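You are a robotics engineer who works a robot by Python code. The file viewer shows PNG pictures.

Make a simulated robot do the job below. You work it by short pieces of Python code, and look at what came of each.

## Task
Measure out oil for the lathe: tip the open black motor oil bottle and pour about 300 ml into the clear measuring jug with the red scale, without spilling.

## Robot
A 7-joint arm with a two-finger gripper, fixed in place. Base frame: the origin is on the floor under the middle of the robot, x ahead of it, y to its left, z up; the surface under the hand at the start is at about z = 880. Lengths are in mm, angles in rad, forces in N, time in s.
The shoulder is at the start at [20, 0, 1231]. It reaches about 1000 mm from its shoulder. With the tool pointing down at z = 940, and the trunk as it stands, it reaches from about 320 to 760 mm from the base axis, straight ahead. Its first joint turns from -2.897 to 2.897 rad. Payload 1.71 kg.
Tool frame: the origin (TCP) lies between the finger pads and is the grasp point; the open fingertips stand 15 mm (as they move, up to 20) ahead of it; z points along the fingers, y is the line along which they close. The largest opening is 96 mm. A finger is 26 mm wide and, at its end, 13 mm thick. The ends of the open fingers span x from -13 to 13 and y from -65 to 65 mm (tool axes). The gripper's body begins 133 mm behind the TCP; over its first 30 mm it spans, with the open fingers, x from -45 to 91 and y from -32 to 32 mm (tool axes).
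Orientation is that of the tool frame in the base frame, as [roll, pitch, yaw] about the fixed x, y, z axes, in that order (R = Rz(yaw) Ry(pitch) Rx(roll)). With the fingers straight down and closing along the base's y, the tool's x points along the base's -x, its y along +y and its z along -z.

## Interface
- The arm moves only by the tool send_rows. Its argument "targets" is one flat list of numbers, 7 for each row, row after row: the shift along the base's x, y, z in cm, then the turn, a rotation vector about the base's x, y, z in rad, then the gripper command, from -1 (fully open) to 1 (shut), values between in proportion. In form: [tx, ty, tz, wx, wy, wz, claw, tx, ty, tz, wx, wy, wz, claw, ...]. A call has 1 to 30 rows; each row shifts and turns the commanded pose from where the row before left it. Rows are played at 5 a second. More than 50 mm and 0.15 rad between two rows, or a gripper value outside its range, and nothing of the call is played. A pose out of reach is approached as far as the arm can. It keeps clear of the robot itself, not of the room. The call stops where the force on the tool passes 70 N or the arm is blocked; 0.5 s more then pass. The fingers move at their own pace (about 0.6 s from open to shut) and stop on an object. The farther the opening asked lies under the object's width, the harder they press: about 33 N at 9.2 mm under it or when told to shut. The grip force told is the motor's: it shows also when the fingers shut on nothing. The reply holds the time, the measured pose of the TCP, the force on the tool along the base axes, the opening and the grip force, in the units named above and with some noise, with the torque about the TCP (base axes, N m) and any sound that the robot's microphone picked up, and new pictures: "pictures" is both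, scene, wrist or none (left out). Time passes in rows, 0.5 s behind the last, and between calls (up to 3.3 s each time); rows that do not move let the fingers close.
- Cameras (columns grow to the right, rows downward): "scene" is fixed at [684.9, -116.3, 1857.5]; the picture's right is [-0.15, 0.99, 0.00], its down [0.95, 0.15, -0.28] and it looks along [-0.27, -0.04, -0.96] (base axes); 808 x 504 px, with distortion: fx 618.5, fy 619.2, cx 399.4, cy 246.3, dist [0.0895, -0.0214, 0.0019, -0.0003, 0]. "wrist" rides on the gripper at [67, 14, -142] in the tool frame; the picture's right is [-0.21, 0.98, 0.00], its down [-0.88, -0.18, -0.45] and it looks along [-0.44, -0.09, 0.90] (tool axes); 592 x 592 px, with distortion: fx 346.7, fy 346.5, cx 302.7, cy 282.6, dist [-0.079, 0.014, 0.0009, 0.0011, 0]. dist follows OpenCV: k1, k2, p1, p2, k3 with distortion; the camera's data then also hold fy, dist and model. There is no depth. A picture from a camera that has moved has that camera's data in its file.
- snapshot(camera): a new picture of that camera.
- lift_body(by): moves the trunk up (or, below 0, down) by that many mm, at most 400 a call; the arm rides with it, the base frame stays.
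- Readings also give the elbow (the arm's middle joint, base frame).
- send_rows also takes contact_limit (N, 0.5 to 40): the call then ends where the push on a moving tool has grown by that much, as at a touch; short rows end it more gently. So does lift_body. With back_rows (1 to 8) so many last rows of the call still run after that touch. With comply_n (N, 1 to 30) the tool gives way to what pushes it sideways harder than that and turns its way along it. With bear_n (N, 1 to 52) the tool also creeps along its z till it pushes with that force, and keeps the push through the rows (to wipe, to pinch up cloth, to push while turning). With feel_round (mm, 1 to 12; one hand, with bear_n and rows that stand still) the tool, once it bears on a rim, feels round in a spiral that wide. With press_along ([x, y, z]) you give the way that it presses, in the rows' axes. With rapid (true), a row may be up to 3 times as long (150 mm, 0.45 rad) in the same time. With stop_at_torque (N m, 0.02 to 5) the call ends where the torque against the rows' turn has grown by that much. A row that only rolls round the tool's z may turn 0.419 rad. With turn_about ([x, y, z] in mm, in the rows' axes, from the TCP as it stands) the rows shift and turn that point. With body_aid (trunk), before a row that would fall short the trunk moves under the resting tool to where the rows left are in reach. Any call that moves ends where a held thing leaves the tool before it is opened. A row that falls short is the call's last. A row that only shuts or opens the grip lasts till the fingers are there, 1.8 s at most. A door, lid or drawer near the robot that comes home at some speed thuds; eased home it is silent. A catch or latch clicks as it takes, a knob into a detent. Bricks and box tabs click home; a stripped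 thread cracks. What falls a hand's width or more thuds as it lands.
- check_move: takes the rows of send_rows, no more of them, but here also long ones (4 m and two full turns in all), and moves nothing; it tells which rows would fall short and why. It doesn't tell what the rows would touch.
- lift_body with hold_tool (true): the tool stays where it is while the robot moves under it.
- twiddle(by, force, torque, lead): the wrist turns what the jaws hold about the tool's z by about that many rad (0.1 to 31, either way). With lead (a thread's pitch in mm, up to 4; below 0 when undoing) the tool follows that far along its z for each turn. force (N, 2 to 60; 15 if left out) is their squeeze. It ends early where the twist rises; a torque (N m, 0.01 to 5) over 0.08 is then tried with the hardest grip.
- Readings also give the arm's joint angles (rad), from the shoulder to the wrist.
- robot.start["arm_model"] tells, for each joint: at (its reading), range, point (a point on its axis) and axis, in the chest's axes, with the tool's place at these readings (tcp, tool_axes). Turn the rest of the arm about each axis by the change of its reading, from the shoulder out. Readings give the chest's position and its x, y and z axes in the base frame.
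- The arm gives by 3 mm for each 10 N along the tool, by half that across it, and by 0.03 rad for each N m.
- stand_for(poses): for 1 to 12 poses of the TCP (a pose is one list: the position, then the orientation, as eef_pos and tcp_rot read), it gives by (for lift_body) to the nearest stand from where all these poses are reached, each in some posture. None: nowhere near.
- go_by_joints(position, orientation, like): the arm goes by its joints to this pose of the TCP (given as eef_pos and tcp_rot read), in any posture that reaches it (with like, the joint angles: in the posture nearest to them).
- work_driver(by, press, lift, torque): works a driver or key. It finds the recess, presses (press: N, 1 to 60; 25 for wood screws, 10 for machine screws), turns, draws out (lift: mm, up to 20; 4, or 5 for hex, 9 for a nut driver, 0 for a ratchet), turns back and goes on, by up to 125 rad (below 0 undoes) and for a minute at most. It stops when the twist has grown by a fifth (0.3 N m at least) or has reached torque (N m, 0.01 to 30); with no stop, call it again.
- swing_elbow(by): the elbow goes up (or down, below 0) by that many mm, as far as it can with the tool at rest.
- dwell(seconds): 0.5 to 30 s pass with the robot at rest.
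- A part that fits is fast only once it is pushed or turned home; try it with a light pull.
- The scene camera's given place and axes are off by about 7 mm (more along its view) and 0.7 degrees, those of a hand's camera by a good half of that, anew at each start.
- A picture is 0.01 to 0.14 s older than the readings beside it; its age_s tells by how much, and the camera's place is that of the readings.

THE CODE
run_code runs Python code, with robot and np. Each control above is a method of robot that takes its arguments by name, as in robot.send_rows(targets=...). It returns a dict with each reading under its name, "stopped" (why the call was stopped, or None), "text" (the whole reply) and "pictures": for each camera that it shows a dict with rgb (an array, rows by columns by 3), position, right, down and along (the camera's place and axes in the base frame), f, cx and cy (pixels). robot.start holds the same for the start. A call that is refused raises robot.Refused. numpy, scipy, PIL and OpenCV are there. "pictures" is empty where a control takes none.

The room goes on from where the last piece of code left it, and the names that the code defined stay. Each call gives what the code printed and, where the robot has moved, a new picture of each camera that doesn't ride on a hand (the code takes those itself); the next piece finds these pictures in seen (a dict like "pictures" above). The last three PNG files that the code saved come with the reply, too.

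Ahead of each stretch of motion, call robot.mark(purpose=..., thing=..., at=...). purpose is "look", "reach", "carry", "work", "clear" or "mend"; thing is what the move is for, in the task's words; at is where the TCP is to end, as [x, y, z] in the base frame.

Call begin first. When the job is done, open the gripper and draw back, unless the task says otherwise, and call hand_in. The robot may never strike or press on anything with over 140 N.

Request:
begin()

```text
The code runs in /workdir/runs/start0.
t: 0.0
eef_pos: [563.1, -123.4, 1273.6]
tcp_rot: [-3.141, -0.001, -3.14]
contact_force: [-0.1, -0.2, -0.2]
ft_torque: [-0.02, -0.01, 0.04]
gripper_width: 96.1
grip_force: 0.0
joint angles: [0.195, 0.412, -0.054, 1.4, 0.026, 1.314, -0.25]
elbow: [209.0, -40.9, 1585.0]
trunk travel left (down, up): [-311.0, 75.0]
chest position: [19.7, 0.4, 1230.7]
chest axes: [[0.9999, -0.0002, -0.0167], [0.0002, 1.0, 0.0], [0.0167, 0.0, 0.9999]]
at 0 s; pictures: scene
```

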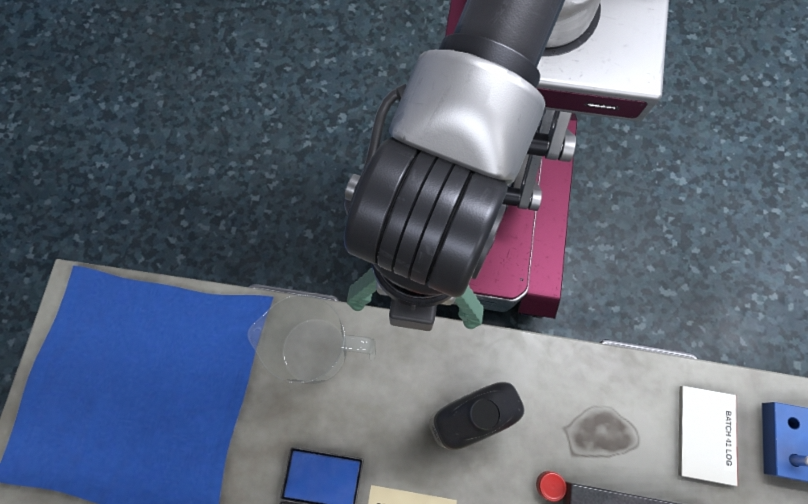

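```python
from PIL import Image
import cv2, json
print(robot.start.keys())
for k,v in robot.start.items():
    if k not in ('pictures',): print(k, v)
s=robot.snapshot(camera='scene'); w=robot.snapshot(camera='wrist')
print(s['text']); print(w['text'])
S0=s['pictures']['scene']; W0=w['pictures']['wrist']
for p in (S0,W0):
    print({k:v for k,v in p.items() if k!='rgb'})
Image.fromarray(W0['rgb']).resize((1184,1184),Image.LANCZOS).save('w0.png')
Image.fromarray(S0['rgb'][260:504,220:620]).resize((1600,976),Image.LANCZOS).save('s0.png')
```

```text
dict_keys(['stopped', 'text', 't', 'eef_pos', 'tcp_rot', 'contact_force', 'ft_torque', 'gripper_width', 'grip_force', 'joint angles', 'elbow', 'trunk travel left (down, up)', 'chest position', 'chest axes', 'pictures', 'arm_model'])
stopped None
text t: 0.0
eef_pos: [563.1, -123.4, 1273.6]
tcp_rot: [-3.141, -0.001, -3.14]
contact_force: [-0.1, -0.2, -0.2]
ft_torque: [-0.02, -0.01, 0.04]
gripper_width: 96.1
grip_force: 0.0
joint angles: [0.195, 0.412, -0.054, 1.4, 0.026, 1.314, -0.25]
elbow: [209.0, -40.9, 1585.0]
trunk travel left (down, up): [-311.0, 75.0]
chest position: [19.7, 0.4, 1230.7]
chest axes: [[0.9999, -0.0002, -0.0167], [0.0002, 1.0, 0.0], [0.0167, 0.0, 0.9999]]
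t 0.0
eef_pos [563.1, -123.4, 1273.6]
tcp_rot [-3.141, -0.001, -3.14]
contact_force [-0.1, -0.2, -0.2]
ft_torque [-0.02, -0.01, 0.04]
gripper_width 96.1
grip_force 0.0
joint angles [0.195, 0.412, -0.054, 1.4, 0.026, 1.314, -0.25]
elbow [209.0, -40.9, 1585.0]
trunk travel left (down, up) [-311.0, 75.0]
chest position [19.7, 0.4, 1230.7]
chest axes [[0.9999, -0.0002, -0.0167], [0.0002, 1.0, 0.0], [0.0167, 0.0, 0.9999]]
arm_model {'at': [0.19478, 0.41225, -0.05341, 1.40045, 0.02583, 1.31458, -0.24958], 'range': [[-2.86234, 2.86234], [-1.46608, 2.05949], [-2.56563, 2.56563], [0.03491, 2.56563], [-2.86234, 2.86234], [-2.00713, 2.00713], [-3.00197, 3.00197]], 'point': [[2.3, 0.0, -168.9], [-0.5, 0.0, 0.4], [45.1, -9.4, 111.9], [186.0, -40.1, 357.0], [296.5, -67.4, 370.5], [513.3, -122.3, 319.3], [515.6, -122.3, 249.3]], 'axis': [[0.0167, 0.0, -0.9999], [0.1936, 0.9811, 0.0032], [0.3777, -0.0776, 0.9227], [0.2417, 0.9702, -0.0174], [0.9449, -0.2394, -0.2231], [0.2473, 0.9689, 0.0078], [0.0321, -0.0002, -0.9995]], 'slides': [False, False, False, False, False, False, False], 'tcp': [521.6, -122.3, 62.4], 'tool_axes': [[-0.9995, 0.0004, -0.0321], [0.0004, 1.0, -0.0002], [0.0321, -0.0002, -0.9995]]}
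taken
taken
{'position': array([ 684.9, -116.3, 1857.5]), 'right': array([-0.1535,  0.9882,  0.    ]), 'down': array([ 0.9496,  0.1475, -0.2765]), 'along': array([-0.2732, -0.0424, -0.961 ]), 'f': 618.5, 'cx': 399.4, 'cy': 246.3, 'fy': 619.2, 'dist': array([ 0.0895, -0.0214,  0.0019, -0.0003,  0.    ]), 'model': 'radial', 'age_s': 0.015}
{'position': array([ 496.5, -109.8, 1416.8]), 'right': array([ 2.077e-01,  9.781e-01, -2.000e-04]), 'down': array([ 0.8763, -0.186 ,  0.4444]), 'along': array([ 0.4347, -0.0925, -0.8958]), 'f': 346.7, 'cx': 302.7, 'cy': 282.6, 'fy': 346.5, 'dist': array([-0.079 ,  0.014 ,  0.0009,  0.0011,  0.    ]), 'model': 'radial', 'age_s': 0.026}
at 0 s; pictures: w0.png, s0.png
```

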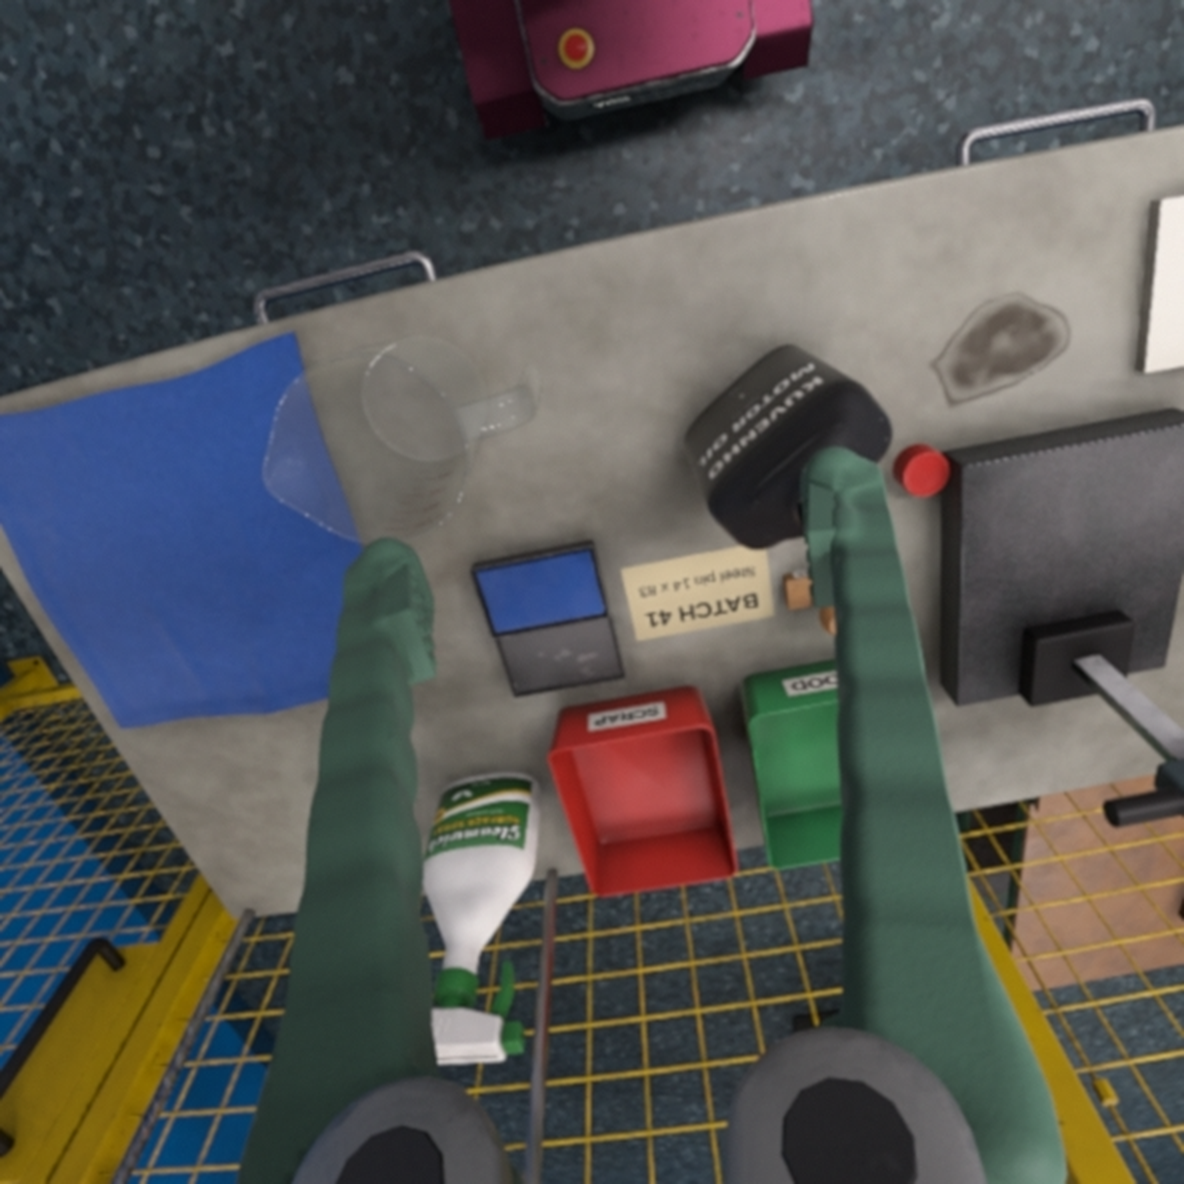

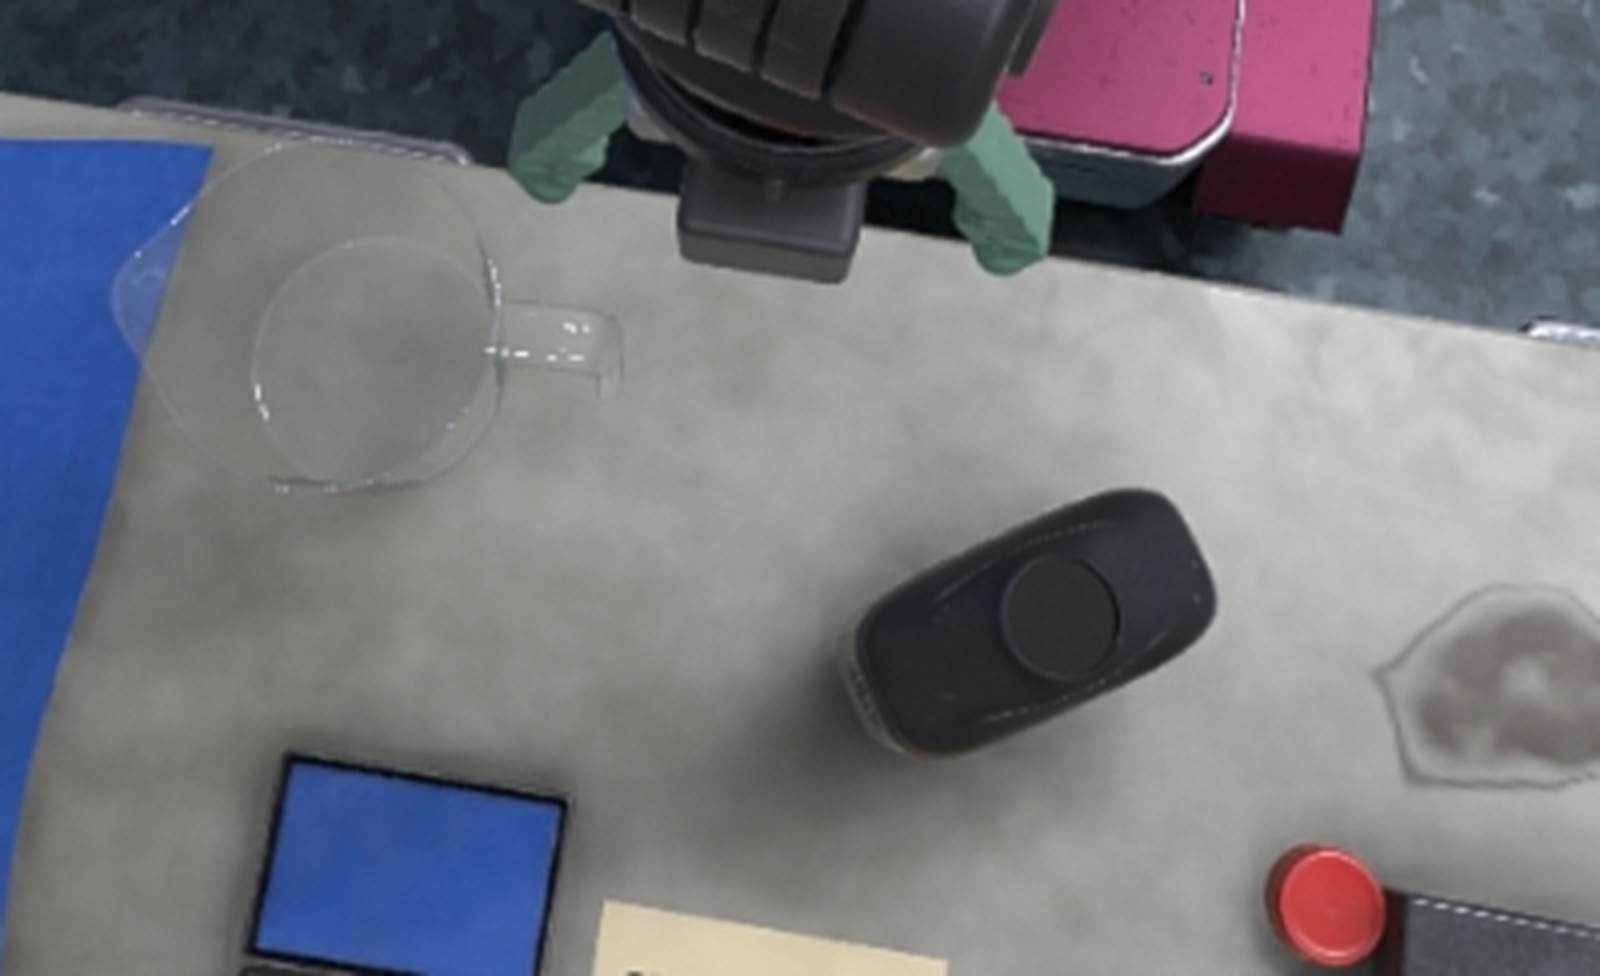

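```python
from scipy.spatial.transform import Rotation as Rot
from scipy.optimize import least_squares
def avg(cam,n=8):
    ps=[robot.snapshot(camera=cam)['pictures'][cam] for _ in range(n)]
    p=dict(ps[-1]); p['rgb']=np.mean([q['rgb'].astype(float) for q in ps],0)
    p['position']=np.mean([q['position'] for q in ps],0)
    return p
def K(p): return np.array([[p['f'],0,p['cx']],[0,p['fy'],p['cy']],[0,0,1.]])
def Rc(p): return np.array([p['right'],p['down'],p['along']])
def ray(p,u,v):
    x=cv2.undistortPointsIter(np.array([[[u,v]]],float),K(p),np.array(p['dist']),None,None,(3,100,1e-9))[0,0]
    d=Rc(p).T@np.array([x[0],x[1],1]); return d/np.linalg.norm(d)
def onz(p,u,v,z):
    d=ray(p,u,v); o=np.array(p['position']); return o+d*(z-o[2])/d[2]
def proj(p,P):
    P=np.atleast_2d(P).astype(float); c=(P-np.array(p['position']))@Rc(p).T
    return cv2.projectPoints(c,np.zeros(3),np.zeros(3),K(p),np.array(p['dist']))[0][:,0]
def tri(obs):
    A=np.zeros((3,3));b=np.zeros(3)
    for p,u,v in obs:
        d=ray(p,u,v);M=np.eye(3)-np.outer(d,d);A+=M;b+=M@np.array(p['position'])
    X=np.linalg.solve(A,b)
    return X,[np.linalg.norm(np.cross(X-np.array(p['position']),ray(p,u,v))) for p,u,v in obs]
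def crop(p,x0,y0,x1,y1,sc,name,lo=0,hi=255,gam=1,curves=(),grid=10):
    im=np.clip((np.asarray(p['rgb'],float)[y0:y1,x0:x1]-lo)/(hi-lo),0,1)**gam*255
    im=cv2.resize(im.astype(np.float32),None,fx=sc,fy=sc,interpolation=cv2.INTER_CUBIC).clip(0,255).astype(np.uint8).copy()
    if grid:
        for x in range(-(-x0//grid)*grid,x1,grid):
            X=int((x-x0+.5)*sc); cv2.line(im,(X,0),(X,8),(255,255,0),1); cv2.putText(im,str(x),(X-12,20),0,.35,(255,255,0),1)
        for y in range(-(-y0//grid)*grid,y1,grid):
            Y=int((y-y0+.5)*sc); cv2.line(im,(0,Y),(8,Y),(255,255,0),1); cv2.putText(im,str(y),(10,Y+4),0,.35,(255,255,0),1)
    for C,col in curves:
        uv=(proj(p,C)-[x0,y0]+.5)*sc
        for q in uv:
            if np.all(np.abs(q)<5000): cv2.circle(im,(int(q[0]),int(q[1])),1,col,-1)
    Image.fromarray(im).save(name)
np.set_printoptions(precision=3,suppress=True,linewidth=150)
S0=avg('scene'); W0=avg('wrist')
crop(S0,235,280,395,400,8,'a.png',lo=60,hi=190)
crop(W0,115,150,285,290,8,'b.png',lo=60,hi=190)
crop(W0,330,160,490,320,7,'c.png',lo=0,hi=160,gam=.7)
```

```text
at 0 s; pictures: a.png, b.png, c.png
```

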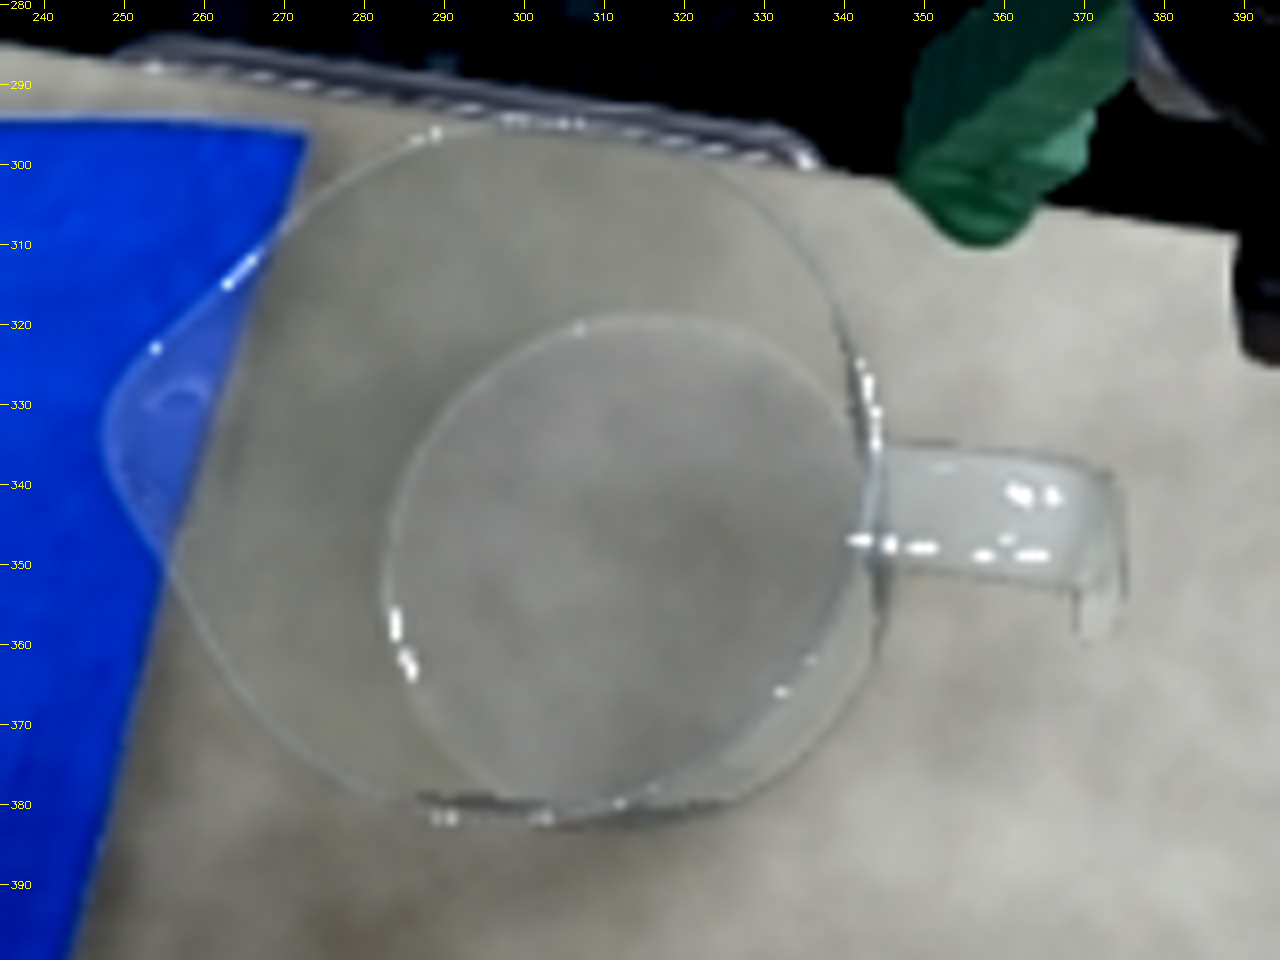

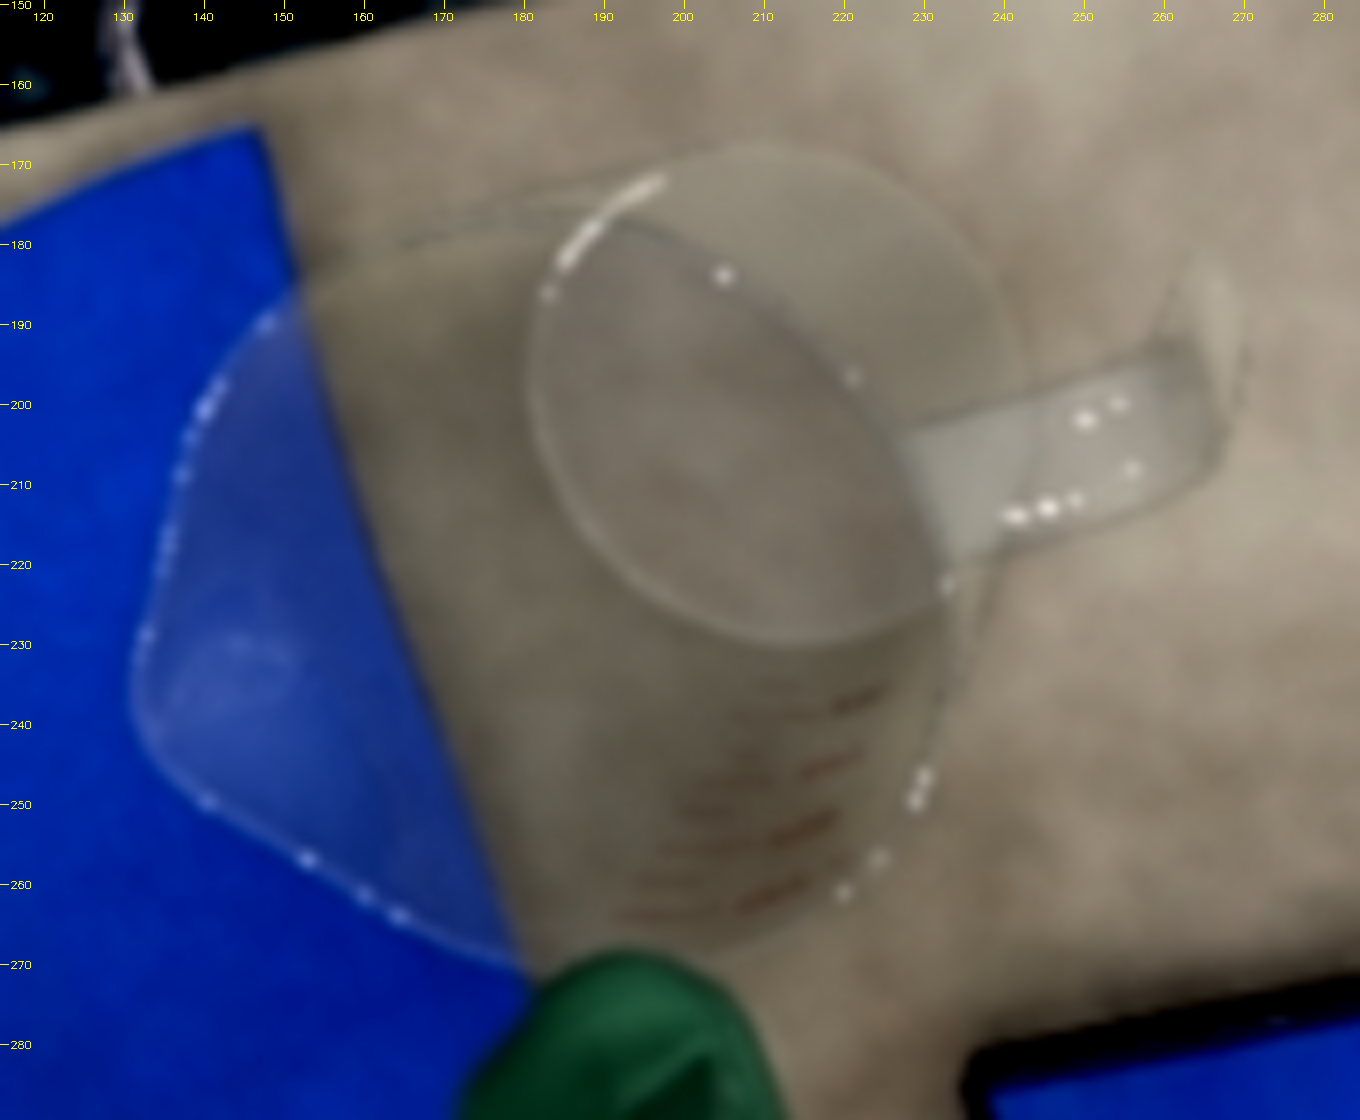

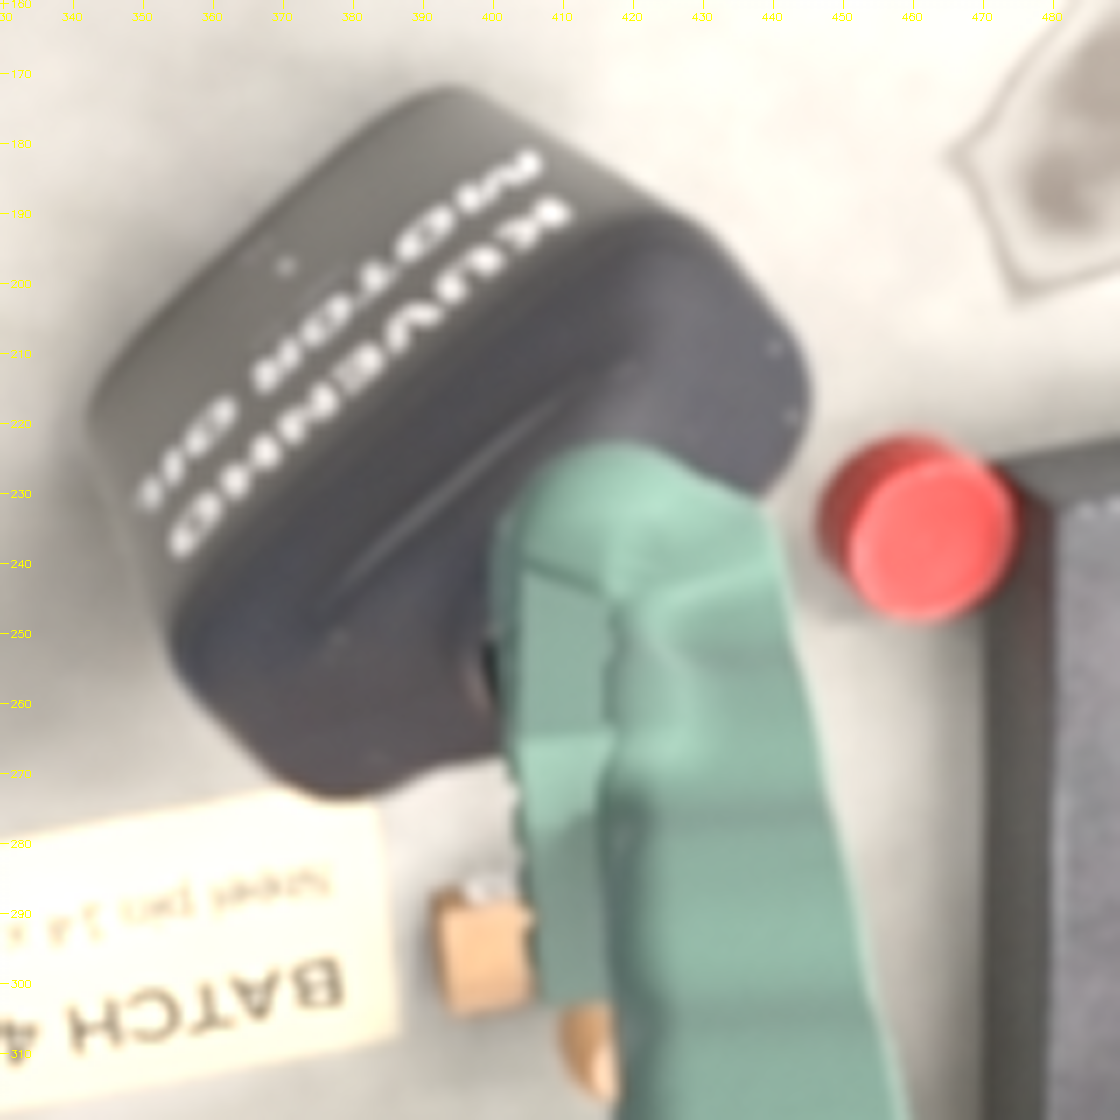

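```python
crop(S0,420,370,580,504,8,'a.png',lo=0,hi=160,gam=.7)
crop(S0,270,430,470,504,7,'b.png')
crop(W0,225,255,405,355,7,'c.png')
```

```text
at 0 s; pictures: a.png, b.png, c.png
```

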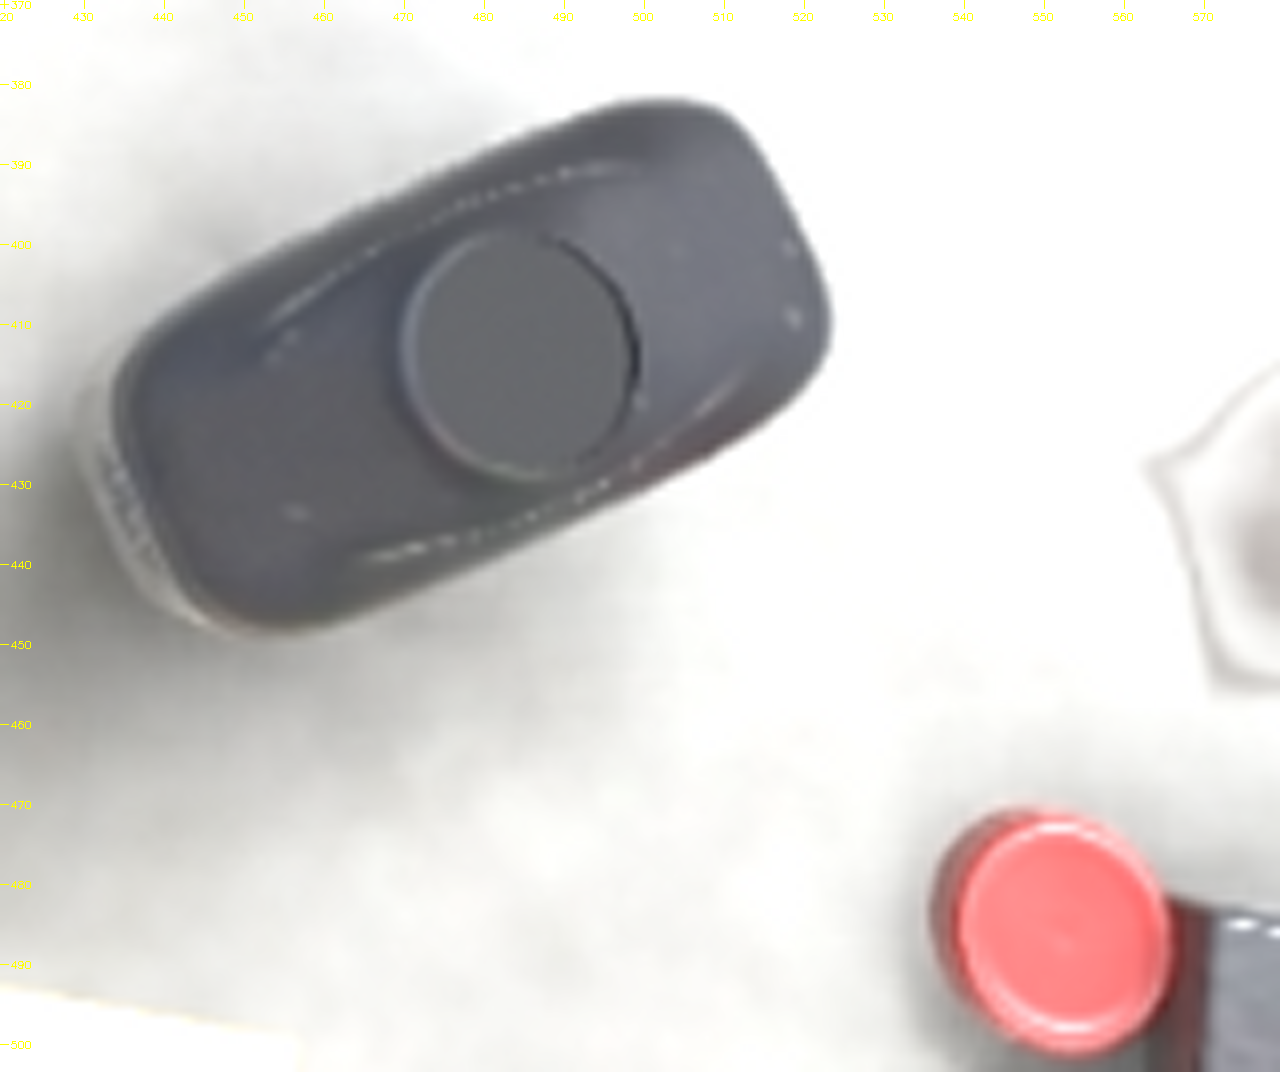

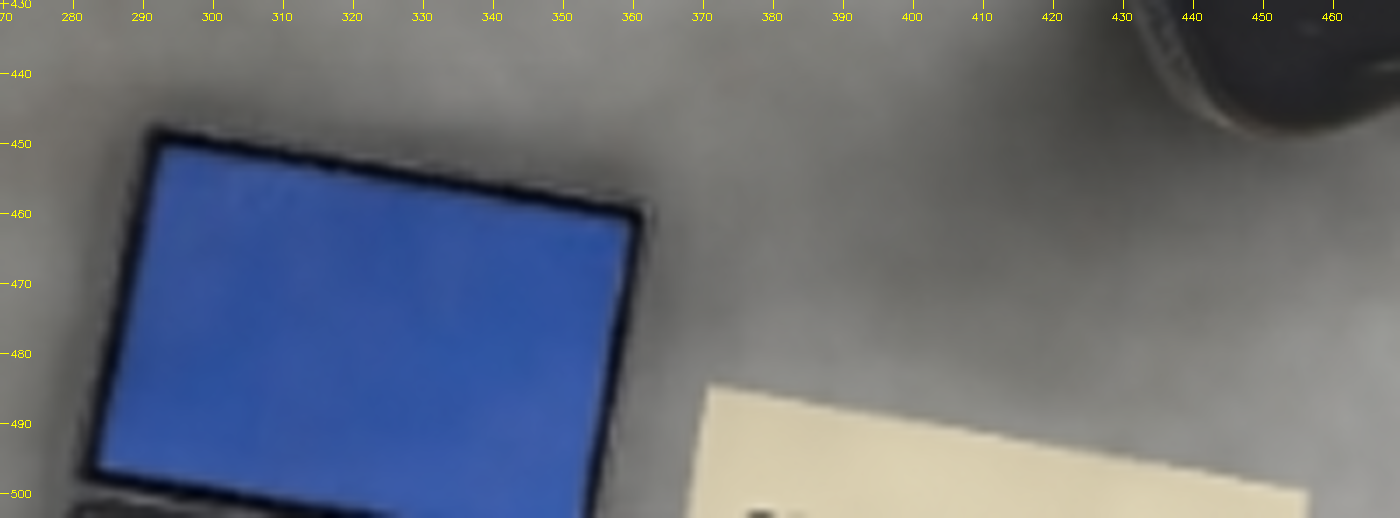

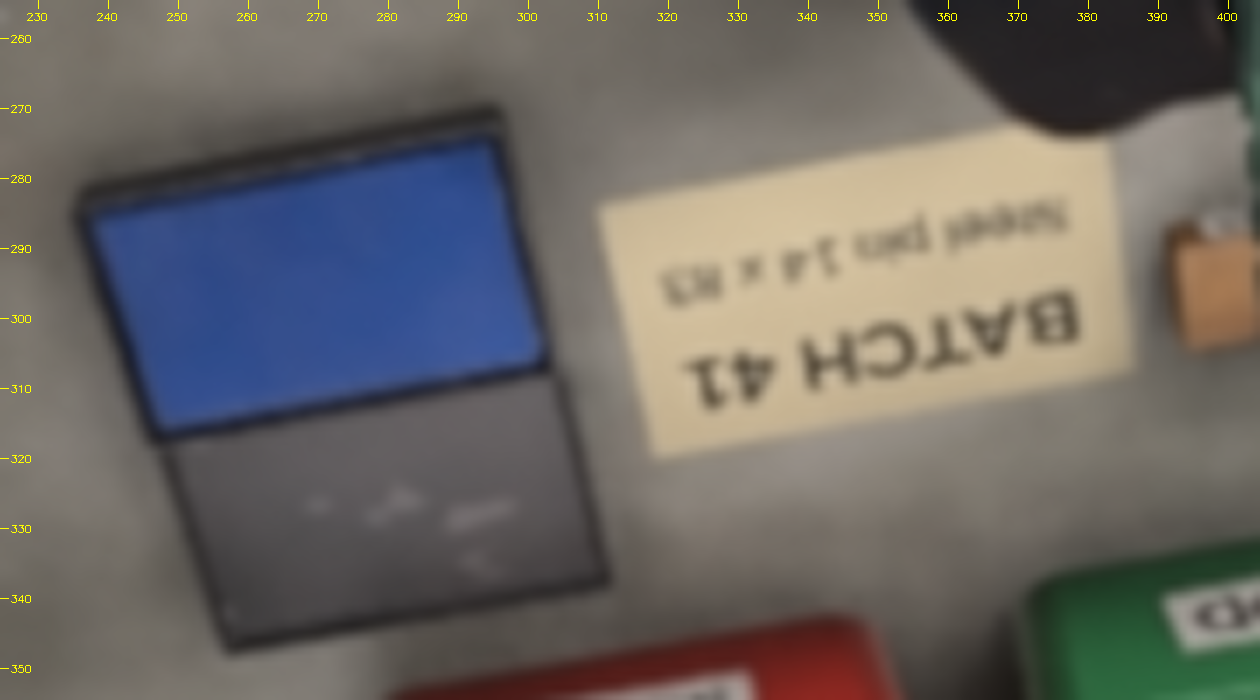

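```python
pairs={'card':((370.8,484.5),(309.8,283.8)),'pad1':((292.6,450.3),(237.6,286.0)),'pad2':((359.6,461.3),(294.5,275.2)),'pad3':((283.3,496.3),(247.7,316.3)),
'cloth':((273.2,295.8),(147,164.5)),'stain':((562.5,427.7),(465,181.7)),'stain2':((571.3,455.7),(475,202.3)),'cap':((552.5,486),(462.7,236.3))}
for k,(a,b) in pairs.items():
    print(k,tri([(S0,*a),(W0,*b)]), onz(S0,*a,880),onz(W0,*b,880))
def circ(c,r,n=120):
    t=np.linspace(0,2*np.pi,n); return np.array(c)+np.c_[r*np.cos(t),r*np.sin(t),0*t]
def fitc(p,pts,z):
    P=np.array([onz(p,u,v,z) for u,v in pts])[:,:2]
    r=least_squares(lambda x:np.linalg.norm(P-x[:2],axis=1)-x[2],[*P.mean(0),50]); return r.x,np.abs(r.fun).max()
rimS=[(289,296),(302,294.6),(323,300),(333,308.5),(340,320),(344,335),(342,350),(336,362),(326,373),(312,380),(302.5,381.7),(290,381.5),(275,375),(265,366),(280,300.5)]
rimW=[(165,179.7),(180,176.7),(195,178.5),(205,183.5),(221,196.5),(228,206),(233,222.5),(232.5,236),(229,249.5),(224.5,257),(220,261),(210,266.5),(178,270),(164.5,264),(152,186)]
basS=[(307,320.5),(316,319),(330,323),(340,333),(344.5,350),(343,363),(336,374),(326,380),(290,373),(285.5,362),(283,350),(286,337),(295,326)]
basW=[(197,172),(210,167.5),(225,171.5),(236,181),(242,195),(232,225),(215,230),(200,226.5),(190,219),(183,208),(181,197),(183,186),(188.5,178)]
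for z in (980,990,1000,1010,1020,1030): print(z,fitc(S0,rimS,z),fitc(W0,rimW,z))
for z in (875,880,885,890): print(z,fitc(S0,basS,z),fitc(W0,basW,z))
```

```text
card (array([ 772.012, -150.524,  860.51 ]), [np.float64(4.791013998133788), np.float64(4.79101399813375)]) [ 770.9   -145.194  880.   ] [ 761.812 -153.688  880.   ]
pad1 (array([ 740.229, -272.027,  882.643]), [np.float64(4.922944116733691), np.float64(4.922944116733784)]) [ 742.16  -267.805  880.   ] [ 739.887 -277.578  880.   ]
pad2 (array([ 741.74 , -171.581,  878.362]), [np.float64(4.690027636349776), np.float64(4.690027636349796)]) [ 742.468 -166.875  880.   ] [ 740.247 -176.013  880.   ]
pad3 (array([ 803.077, -272.111,  882.505]), [np.float64(4.73265910704813), np.float64(4.732659107048322)]) [ 804.879 -267.981  880.   ] [ 803.236 -277.491  880.   ]
cloth (array([ 516.05 , -349.171,  882.981]), [np.float64(4.919595702287444), np.float64(4.91959570228768)]) [ 519.279 -346.378  880.   ] [ 512.674 -354.319  880.   ]
stain (array([647.797, 132.672, 843.048]), [np.float64(1.9218005322023723), np.float64(1.9218005322024208)]) [648.24  125.275 880.   ] [638.811 115.363 880.   ]
stain2 (array([685.988, 148.682, 843.529]), [np.float64(1.6820010005368056), np.float64(1.6820010005367814)]) [685.178 140.626 880.   ] [674.565 130.74  880.   ]
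cap (array([732.175, 116.857, 869.13 ]), [np.float64(2.3039612374399416), np.float64(2.303961237439953)]) [730.765 116.44  880.   ] [728.21  110.156 880.   ]
980 (array([ 588.737, -272.551,   61.254]), np.float64(0.9963566211787835)) (array([ 595.646, -289.483,   64.583]), np.float64(1.147425114677553))
990 (array([ 589.833, -270.771,   60.556]), np.float64(0.9850021297167046)) (array([ 593.376, -285.37 ,   63.104]), np.float64(1.1211562243364313))
1000 (array([ 590.928, -268.99 ,   59.858]), np.float64(0.9736476383485808)) (array([ 591.106, -281.256,   61.626]), np.float64(1.0948873344523307))
1010 (array([ 592.024, -267.209,   59.16 ]), np.float64(0.9622931469081664)) (array([ 588.836, -277.143,   60.147]), np.float64(1.0686184439248336))
1020 (array([ 593.12 , -265.429,   58.462]), np.float64(0.950938655806624)) (array([ 586.566, -273.029,   58.669]), np.float64(1.0423495541623709))
1030 (array([ 594.216, -263.648,   57.764]), np.float64(0.9395841641237581)) (array([ 584.297, -268.915,   57.19 ]), np.float64(1.0160806641971618))
875 (array([ 594.049, -265.784,   49.074]), np.float64(2.0310181018818554)) (array([ 588.029, -275.177,   49.343]), np.float64(1.498135371721581))
880 (array([ 594.511, -265.023,   48.825]), np.float64(2.020682131680452)) (array([ 587.185, -273.651,   48.887]), np.float64(1.4843098330687639))
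885 (array([ 594.974, -264.262,   48.575]), np.float64(2.0103461617886964)) (array([ 586.34 , -272.125,   48.432]), np.float64(1.4704842948562344))
890 (array([ 595.436, -263.502,   48.325]), np.float64(2.000010192964872)) (array([ 585.495, -270.599,   47.976]), np.float64(1.4566587559417599))
at 0 s; pictures: none, as the robot has not moved
```

```python
silS=[(433.5,420),(436,413),(442,407.5),(450,402.3),(460,397.3),(470,392.7),(480,388.3),(490,384.3),(500,381.7),(508,382.5),(513,386),(517,392),(521,400.5),(523.5,409),(522,416),(516,421.5),(508,426.5),(498,431.5),(488,436.3),(478,440.7),(468,445),(458,448.3),(450,448),(443,443.5),(438.5,435),(435,427)]
def se(x,t,n):
    c,s=np.cos(t),np.sin(t); a=x[2]*np.sign(c)*np.abs(c)**(2/n); b=x[3]*np.sign(s)*np.abs(s)**(2/n)
    return np.c_[x[0]+a*np.cos(x[4])-b*np.sin(x[4]),x[1]+a*np.sin(x[4])+b*np.cos(x[4])]
def fitse(P):
    def f(x):
        d=P-x[:2]; a=d@[np.cos(x[4]),np.sin(x[4])]; b=d@[-np.sin(x[4]),np.cos(x[4])]
        g=(np.abs(a/x[2])**x[5]+np.abs(b/x[3])**x[5])**(1/x[5]); return (1-1/g)*np.hypot(a,b)
    r=least_squares(f,[*P.mean(0),60,30,-1.03,4]); return r.x,np.abs(r.fun).max()
for z in (1000,1020,1040): print(z,fitse(np.array([onz(S0,u,v,z)[:2] for u,v in silS])))
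for z in (1060,1080,1100,1120): print(z,onz(S0,484.7,413.7,z),np.linalg.norm(onz(S0,469.7,413.7,z)-onz(S0,499.7,413.7,z)))
print('base edge W',[onz(W0,u,v,882) for u,v in [(342,218),(350,207),(365,193),(380,179),(393,172)]])
for z in (1000,1020,1040): print(z,[onz(W0,u,v,z)[:2] for u,v in [(354,252),(360,263),(370,272),(378,274),(424,190),(436,199),(445,212),(440,229)]])
# surroundings
for n,(u,v) in {'log':(708,436),'blue':(785,440),'edgeL':(56,260),'edgeR':(800,376),'plate':(570,484)}.items(): print(n,onz(S0,u,v,880))
for n,(u,v) in {'spray':(245,400),'redbin':(320,350),'greenbin':(400,340),'stamp':(398,292),'gauge':(540,325)}.items(): print(n,onz(W0,u,v,880))
AM=robot.start['arm_model']
def fk(q,chest=None,axes=None,full=False):
    chest=np.array(robot.start['chest position'] if chest is None else chest); A=np.array(robot.start['chest axes'] if axes is None else axes).T
    R=np.eye(3);t=np.zeros(3);pts=[]
    for i in range(7):
        p=np.array(AM['point'][i]);a=np.array(AM['axis'][i]);a=a/np.linalg.norm(a)
        pts.append(chest+A@(R@p+t))
        Ri=Rot.from_rotvec(a*(q[i]-AM['at'][i])).as_matrix()
        t=R@(p-Ri@p)+t;R=R@Ri
    P=chest+A@(R@np.array(AM['tcp'])+t);RR=A@R@np.array(AM['tool_axes']).T
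    return (P,RR,np.array(pts)) if full else (P,RR)
print(fk(robot.start['joint angles'],full=True))
```

```text
1000 (array([654.073, -14.616,  59.641,  29.339,  -1.007,   3.917]), np.float64(0.6901981603151757))
1020 (array([654.792, -16.988,  58.25 ,  28.655,  -1.007,   3.917]), np.float64(0.6741002217314677))
1040 (array([655.511, -19.36 ,  56.859,  27.97 ,  -1.007,   3.917]), np.float64(0.6580023082357707))
1060 [ 654.173  -14.426 1060.   ] 36.94467174419539
1080 [ 654.944  -16.981 1080.   ] 36.01815960014034
1100 [ 655.714  -19.536 1100.   ] 35.0916474560853
1120 [ 656.485  -22.09  1120.   ] 34.16513531203022
base edge W [array([657.255, -80.538, 882.   ]), array([642.352, -65.441, 882.   ]), array([625.384, -39.472, 882.   ]), array([608.863, -14.233, 882.   ]), array([602.389,   6.302, 882.   ])]
1000 [array([669.39 , -79.058]), array([686.29, -73.59]), array([701.905, -62.348]), array([707.026, -52.247]), array([607.425,  15.328]), array([621.265,  29.137]), array([639.795,  39.439]), array([660.723,  32.283])]
1020 [array([661.094, -80.533]), array([677.183, -75.327]), array([692.048, -64.625]), array([696.924, -55.008]), array([602.102,   9.324]), array([615.279,  22.47 ]), array([632.919,  32.278]), array([652.843,  25.465])]
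1040 [array([652.798, -82.008]), array([668.076, -77.065]), array([682.192, -66.902]), array([686.822, -57.77 ]), array([596.779,   3.32 ]), array([609.292,  15.803]), array([626.043,  25.117]), array([644.963,  18.647])]
log [623.8   334.743 880.   ]
blue [610.187 441.899 880.   ]
edgeL [ 512.95  -697.215  880.   ]
edgeR [513.904 466.136 880.   ]
plate [723.856 141.157 880.   ]
spray [1001.688 -341.487  880.   ]
redbin [ 905.144 -162.791  880.   ]
greenbin [914.3   -9.91 880.  ]
stamp [809.871  -4.926 880.   ]
gauge [939.285 259.323 880.   ]
(array([ 542.448, -122.413, 1284.678]), array([[-1.   ,  0.001,  0.017],
       [ 0.001,  1.   , -0.001],
       [-0.017, -0.001, -1.   ]]), array([[  19.179,    0.4  , 1061.778],
       [  19.207,    0.4  , 1231.108],
       [  66.633,   -9.014, 1341.848],
       [ 211.534,  -39.784, 1584.608],
       [ 322.215,  -67.185, 1596.342],
       [ 538.121, -122.312, 1541.685],
       [ 539.338, -122.339, 1471.655]]))
at 0 s; pictures: none, as the robot has not moved
```

```python
from scipy.spatial.transform import Slerp
def toolR(head,pitch):
    d=np.array([np.cos(head),np.sin(head),0]); up=np.array([0,0,1.])
    z=d*np.cos(pitch)-up*np.sin(pitch); x=-d*np.sin(pitch)-up*np.cos(pitch)
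    return Rot.from_matrix(np.c_[x,np.cross(z,x),z])
def mkrows(P0,R0,poses,g):
    rows=[];P,R=np.array(P0,float),R0
    for i,(p,r) in enumerate(poses):
        gi=g[i] if hasattr(g,'__len__') else g
        rows+= [*((np.array(p)-P)/10),*(r*R.inv()).as_rotvec(),gi]; P,R=np.array(p,float),r
    return [float(v) for v in rows]
def bez(C,s):
    C=[np.array(c,float) for c in C]
    while len(C)>1: C=[a*(1-s)+b*s for a,b in zip(C,C[1:])]
    return C[0]
def ease(n): 
    t=np.arange(1,n+1)/n; return t*t*(3-2*t)
cmdP=np.array(robot.start['eef_pos']); cmdR=Rot.from_euler('xyz',robot.start['tcp_rot'])
head=-1.007; pitch=np.radians(20)
B=np.array([652,-26,880.]); d=np.array([np.cos(head),np.sin(head),0]); nrm=np.array([-d[1],d[0],0])
Rg=toolR(head,pitch); G=B+[0,0,90]; PG=G-120*d+[0,0,20]
C=[cmdP,[555,10,1265],PG-70*d+[0,0,70],PG]
sl=Slerp([0,1],Rot.concatenate([cmdR,Rg]))
path=[(bez(C,s),sl(s)) for s in ease(20)]
rows=mkrows(cmdP,cmdR,path,-1); A=np.reshape(rows,(-1,7))
print(np.linalg.norm(A[:,:3],axis=1).max(),np.linalg.norm(A[:,3:6],axis=1).max())
def boxdist(X):
    q=X-B; v=np.array([abs(q@d)-60,abs(q@nrm)-30,abs(q[2]-110)-110]); return np.linalg.norm(np.maximum(v,0))
tp=np.array([[x,y,z] for x in(-13,13) for y in(-65,-48,48,65) for z in(20,-50)]+[[x,y,-133] for x in(-45,91) for y in(-32,32)])
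print([round(min(boxdist(p+r.apply(t)) for t in tp)) for p,r in path])
print(robot.check_move(targets=rows)['text'])
J=np.array([589,-271,1018.])
def pourpose(h,th,lip):
    dd=np.array([np.cos(h),np.sin(h),0]); n=np.array([-dd[1],dd[0],0])
    Rt=Rot.from_rotvec(dd*th); 
    return np.array(lip)-Rt.apply(-18*n+[0,0,110]), Rt*toolR(h,pitch)
def iksim(q,poses):
    q=np.array(q,float);out=[]
    P0,R0=fk(robot.start['joint angles']); off=np.array(robot.start['eef_pos'])-P0
    for p,r in poses:
        for it in range(60):
            P,R=fk(q); e=np.r_[(p-off-P)/300,(r*Rot.from_matrix(R).inv()).as_rotvec()]
            if np.linalg.norm(e)<1e-3: break
            Jm=np.zeros((6,7))
            for i in range(7):
                dq=q.copy();dq[i]+=1e-4;P2,R2=fk(dq);Jm[:,i]=np.r_[(P2-P)/300,Rot.from_matrix(R2@R.T).as_rotvec()]/1e-4
            st=np.linalg.pinv(Jm)@e; q+=st*min(1,.1/np.abs(st).max())
        out.append(q.copy())
    return np.array(out)
for h in (0,-.25,-.5):
    n=np.array([-np.sin(h),np.cos(h),0])
    seq=path[3::4]+[(G,Rg),(G+[0,0,50],Rg)]+[pourpose(h,np.radians(t),J+n*o+[0,0,z]) for t,o,z in((0,150,110),(40,70,85),(70,20,45),(95,20,25))]
    print(h,robot.check_move(targets=mkrows(cmdP,cmdR,seq,-1))['text']); print(iksim(robot.start['joint angles'],seq)[4:])
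```

```text
3.320524180882813 0.11530818584889094
[161, 158, 153, 145, 134, 119, 104, 90, 77, 67, 51, 46, 51, 53, 53, 51, 48, 44, 42, 41]
every row is in reach
0 every row is in reach
[[-1.018  1.163 -0.59   1.797 -1.035  0.802  2.647]
 [-0.845  1.269 -0.697  1.734 -1.178  0.614  2.708]
 [-0.858  1.16  -0.72   1.784 -1.186  0.623  2.638]
 [-0.389  1.154 -0.803  2.406 -3.375  1.575  3.826]
 [-0.069  1.082 -0.664  2.313 -3.721  1.733  4.284]
 [ 0.162  1.096 -0.538  2.202 -3.898  1.847  4.663]
 [ 0.287  1.073 -0.406  2.179 -3.957  1.912  4.983]]
-0.25 every row is in reach
[[-1.018  1.163 -0.59   1.797 -1.035  0.802  2.647]
 [-0.845  1.269 -0.697  1.734 -1.178  0.614  2.708]
 [-0.858  1.16  -0.72   1.784 -1.186  0.623  2.638]
 [-0.482  1.085 -0.717  2.3   -3.077  1.207  3.816]
 [-0.132  1.013 -0.527  2.296 -3.384  1.49   4.289]
 [ 0.118  1.041 -0.394  2.245 -3.565  1.689  4.648]
 [ 0.258  1.032 -0.254  2.229 -3.623  1.795  4.939]]
-0.5 every row is in reach
[[-1.018  1.163 -0.59   1.797 -1.035  0.802  2.647]
 [-0.845  1.269 -0.697  1.734 -1.178  0.614  2.708]
 [-0.858  1.16  -0.72   1.784 -1.186  0.623  2.638]
 [-0.546  1.087 -0.699  2.119 -2.753  0.859  3.716]
 [-0.208  0.991 -0.453  2.199 -3.039  1.244  4.258]
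 [ 0.03   1.02  -0.314  2.212 -3.199  1.532  4.647]
 [ 0.166  1.02  -0.176  2.204 -3.243  1.691  4.936]]
at 0 s; pictures: scene
```

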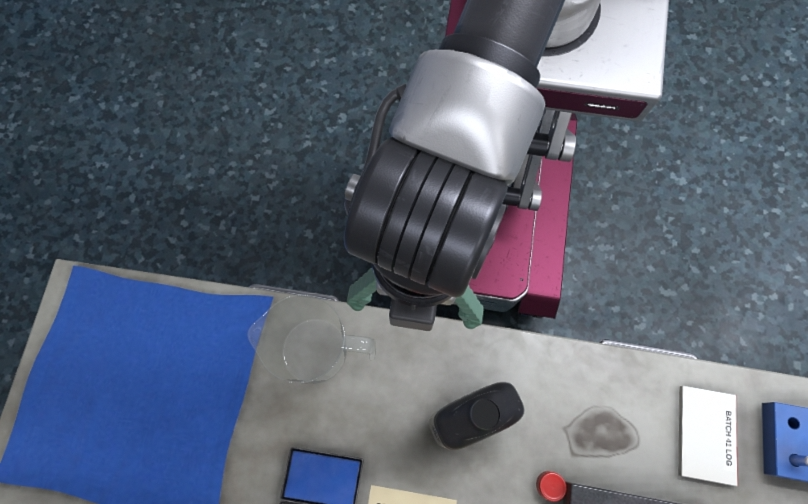

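```python
q0=np.array(robot.start['joint angles']); OFF=np.array(robot.start['eef_pos'])-fk(q0)[0]
LO,HI=np.array(AM['range']).T
def ik(p,r,qi,q3):
    def f(x):
        P,R=fk(x); return np.r_[(p-P-[15,0,-10])/300,(r*Rot.from_matrix(R).inv()).as_rotvec(),x[2]-q3]
    s=least_squares(f,qi,method='lm'); q=(s.x+np.pi)%(2*np.pi)-np.pi; return q,np.abs(s.fun).max()
def flip(q):
    q=q.copy(); q[4]+=np.pi;q[5]*=-1;q[6]+=np.pi; return (q+np.pi)%(2*np.pi)-np.pi
cases={'PG':(PG,Rg),'G':(G,Rg)}
for h in (-.25,-.6,-1.0):
    n=np.array([-np.sin(h),np.cos(h),0])
    cases[f'up{h}']=pourpose(h,0,J+n*150+[0,0,110]); cases[f'pour{h}']=pourpose(h,1.55,J+n*20+[0,0,30])
for k,(p,r) in cases.items():
    print(k,p)
    for q3 in (-1,-.5,0,.5,1):
        q,e=ik(p,r,[-.3,1,q3,2,-1.5,1,2.7],q3)
        if q[5]<0:q=flip(q)
        print('  ',q.round(2),flip(q)[4:].round(2),fk(q,full=True)[2][3].round(),round(e,3))
print(robot.check_move(targets=rows))
```

```text
PG [587.872  75.428 990.   ]
   [-1.26  1.41 -1.    1.78 -0.37  0.54  2.14] [ 2.77 -0.54 -1.  ] [ 175.  371. 1273.] 0.0
   [-0.95  1.13 -0.5   1.78 -1.12  0.87  2.69] [ 2.02 -0.87 -0.45] [ 256.  297. 1371.] 0.0
   [-0.58  1.05  0.    1.78 -1.44  1.24  2.81] [ 1.7  -1.24 -0.33] [ 327.  203. 1398.] 0.0
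   [-0.22  1.13  0.5   1.78 -1.7   1.63  2.81] [ 1.44 -1.63 -0.33] [ 385.  101. 1371.] 0.0
   [ 0.09  1.41  1.    1.78 -2.07  2.09  2.66] [ 1.07 -2.09 -0.48] [ 421.   -4. 1273.] 0.0
G [652. -26. 970.]
   [-1.01  1.47 -1.    1.71 -0.59  0.38  2.29] [ 2.55 -0.38 -0.85] [ 262.  323. 1251.] 0.0
   [-0.71  1.19 -0.5   1.71 -1.36  0.78  2.77] [ 1.78 -0.78 -0.37] [ 326.  237. 1348.] 0.0
   [-0.35  1.11  0.    1.71 -1.66  1.17  2.8 ] [ 1.48 -1.17 -0.34] [ 374.  129. 1376.] 0.0
   [ 0.01  1.19  0.5   1.71 -1.93  1.56  2.71] [ 1.21 -1.56 -0.43] [ 406.   16. 1348.] 0.0
   [ 0.31  1.47  1.    1.71 -2.33  1.96  2.46] [ 0.82 -1.96 -0.68] [ 413.  -91. 1251.] 0.0
up-0.25 [ 630.564 -108.223 1018.   ]
   [-0.69  1.32 -1.    2.28 -3.12  1.18 -2.08] [ 0.02 -1.18  1.06] [ 344.  228. 1310.] 0.0
   [-0.3   0.98 -0.5   2.28 -3.06  1.21 -2.7 ] [ 0.09 -1.21  0.44] [ 362.   87. 1427.] 0.0
   [ 0.13  0.89  0.    2.28 -3.03  1.25 -3.14] [ 0.11 -1.25  0.  ] [ 353.  -45. 1454.] 0.0
   [ 0.57  0.98  0.5   2.28 -3.02  1.3   2.72] [ 0.12 -1.3  -0.43] [ 327. -174. 1427.] 0.0
   [ 0.96  1.32  1.    2.28 -3.04  1.37  2.13] [ 0.1  -1.37 -1.01] [ 272. -305. 1310.] 0.0
pour-0.25 [ 621.249 -144.702 1063.709]
   [-0.37  1.47 -1.    2.22 -3.08  1.93 -0.57] [ 0.06 -1.93  2.57] [ 406.  116. 1250.] 0.0
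   [ 0.03  1.1  -0.5   2.22  2.79  1.84 -1.22] [-0.35 -1.84  1.92] [ 393.  -31. 1382.] 0.0
   [ 0.47  1.    0.    2.22  2.57  1.63 -1.63] [-0.58 -1.63  1.51] [ 340. -164. 1415.] 0.0
   [ 0.92  1.1   0.5   2.22  2.44  1.35 -2.  ] [-0.7  -1.35  1.14] [ 262. -285. 1382.] 0.0
   [ 1.32  1.47  1.    2.22  2.45  0.95 -2.52] [-0.69 -0.95  0.62] [ 150. -382. 1250.] 0.0
up-0.6 [ 683.86  -132.344 1018.   ]
   [-0.75  1.32 -1.    2.01 -2.82  0.58 -2.18] [ 0.32 -0.58  0.97] [ 331.  245. 1311.] 0.0
   [-0.4   1.02 -0.5   2.01 -2.52  0.83 -2.88] [ 0.62 -0.83  0.26] [ 358.  124. 1413.] 0.0
   [-0.01  0.93  0.    2.01 -2.48  1.06  3.01] [ 0.66 -1.06 -0.13] [ 366.    3. 1439.] 0.0
   [ 0.39  1.02  0.5   2.01 -2.54  1.3   2.67] [ 0.6  -1.3  -0.47] [ 360. -118. 1413.] 0.0
   [ 0.73  1.32  1.    2.01 -2.72  1.55  2.23] [ 0.42 -1.55 -0.92] [ 335. -239. 1311.] 0.0
pour-0.6 [ 662.601 -163.417 1063.709]
   [-0.56  1.46 -1.    2.16 -2.81  1.4  -0.56] [ 0.33 -1.4   2.58] [ 377.  188. 1255.] 0.0
   [-0.17  1.1  -0.5   2.16 -2.98  1.55 -1.14] [ 0.16 -1.55  2.  ] [ 392.   47. 1382.] 0.0
   [ 0.26  1.01  0.    2.16  3.14  1.58 -1.59] [-0.01 -1.58  1.55] [ 368.  -91. 1414.] 0.0
   [ 0.69  1.1   0.5   2.16  2.97  1.54 -2.04] [-0.17 -1.54  1.11] [ 321. -223. 1382.] 0.0
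   [ 1.08  1.46  1.    2.16  2.8   1.39 -2.62] [-0.34 -1.39  0.52] [ 238. -339. 1255.] 0.0
up-1.0 [ 730.367 -180.229 1018.   ]
   [-0.63  1.38 -1.    1.58 -1.11  0.26  2.54] [ 2.03 -0.26 -0.61] [ 360.  210. 1288.] 0.0
   [-0.36  1.14 -0.5   1.58 -1.63  0.67  2.72] [ 1.51 -0.67 -0.42] [ 380.  118. 1370.] 0.0
   [-0.04  1.06  0.    1.58 -1.87  1.01  2.63] [ 1.27 -1.01 -0.51] [ 389.   15. 1393.] 0.0
   [ 0.28  1.14  0.5   1.58 -2.11  1.33  2.48] [ 1.03 -1.33 -0.66] [ 389.  -88. 1370.] 0.0
   [ 0.55  1.38  1.    1.58 -2.45  1.65  2.21] [ 0.7  -1.65 -0.93] [ 376. -182. 1288.] 0.0
pour-1.0 [ 698.686 -200.571 1063.709]
   [-0.64  1.44 -1.    1.93 -2.42  0.82 -0.85] [ 0.72 -0.82  2.29] [ 362.  213. 1263.] 0.0
   [-0.29  1.13 -0.5   1.93 -2.45  1.17 -1.33] [ 0.69 -1.17  1.81] [ 387.   92. 1372.] 0.0
   [ 0.1   1.04  0.    1.93 -2.58  1.42 -1.68] [ 0.56 -1.42  1.46] [ 384.  -35. 1401.] 0.0
   [ 0.49  1.13  0.5   1.93 -2.79  1.6  -2.06] [ 0.35 -1.6   1.09] [ 362. -161. 1372.] 0.0
   [ 0.83  1.44  1.    1.93 -3.13  1.7  -2.57] [ 0.02 -1.7   0.57] [ 314. -275. 1263.] 0.0
{'stopped': None, 'text': 'every row is in reach', 'every row is in reach': '', 'pictures': {}}
at 0 s; pictures: scene
```

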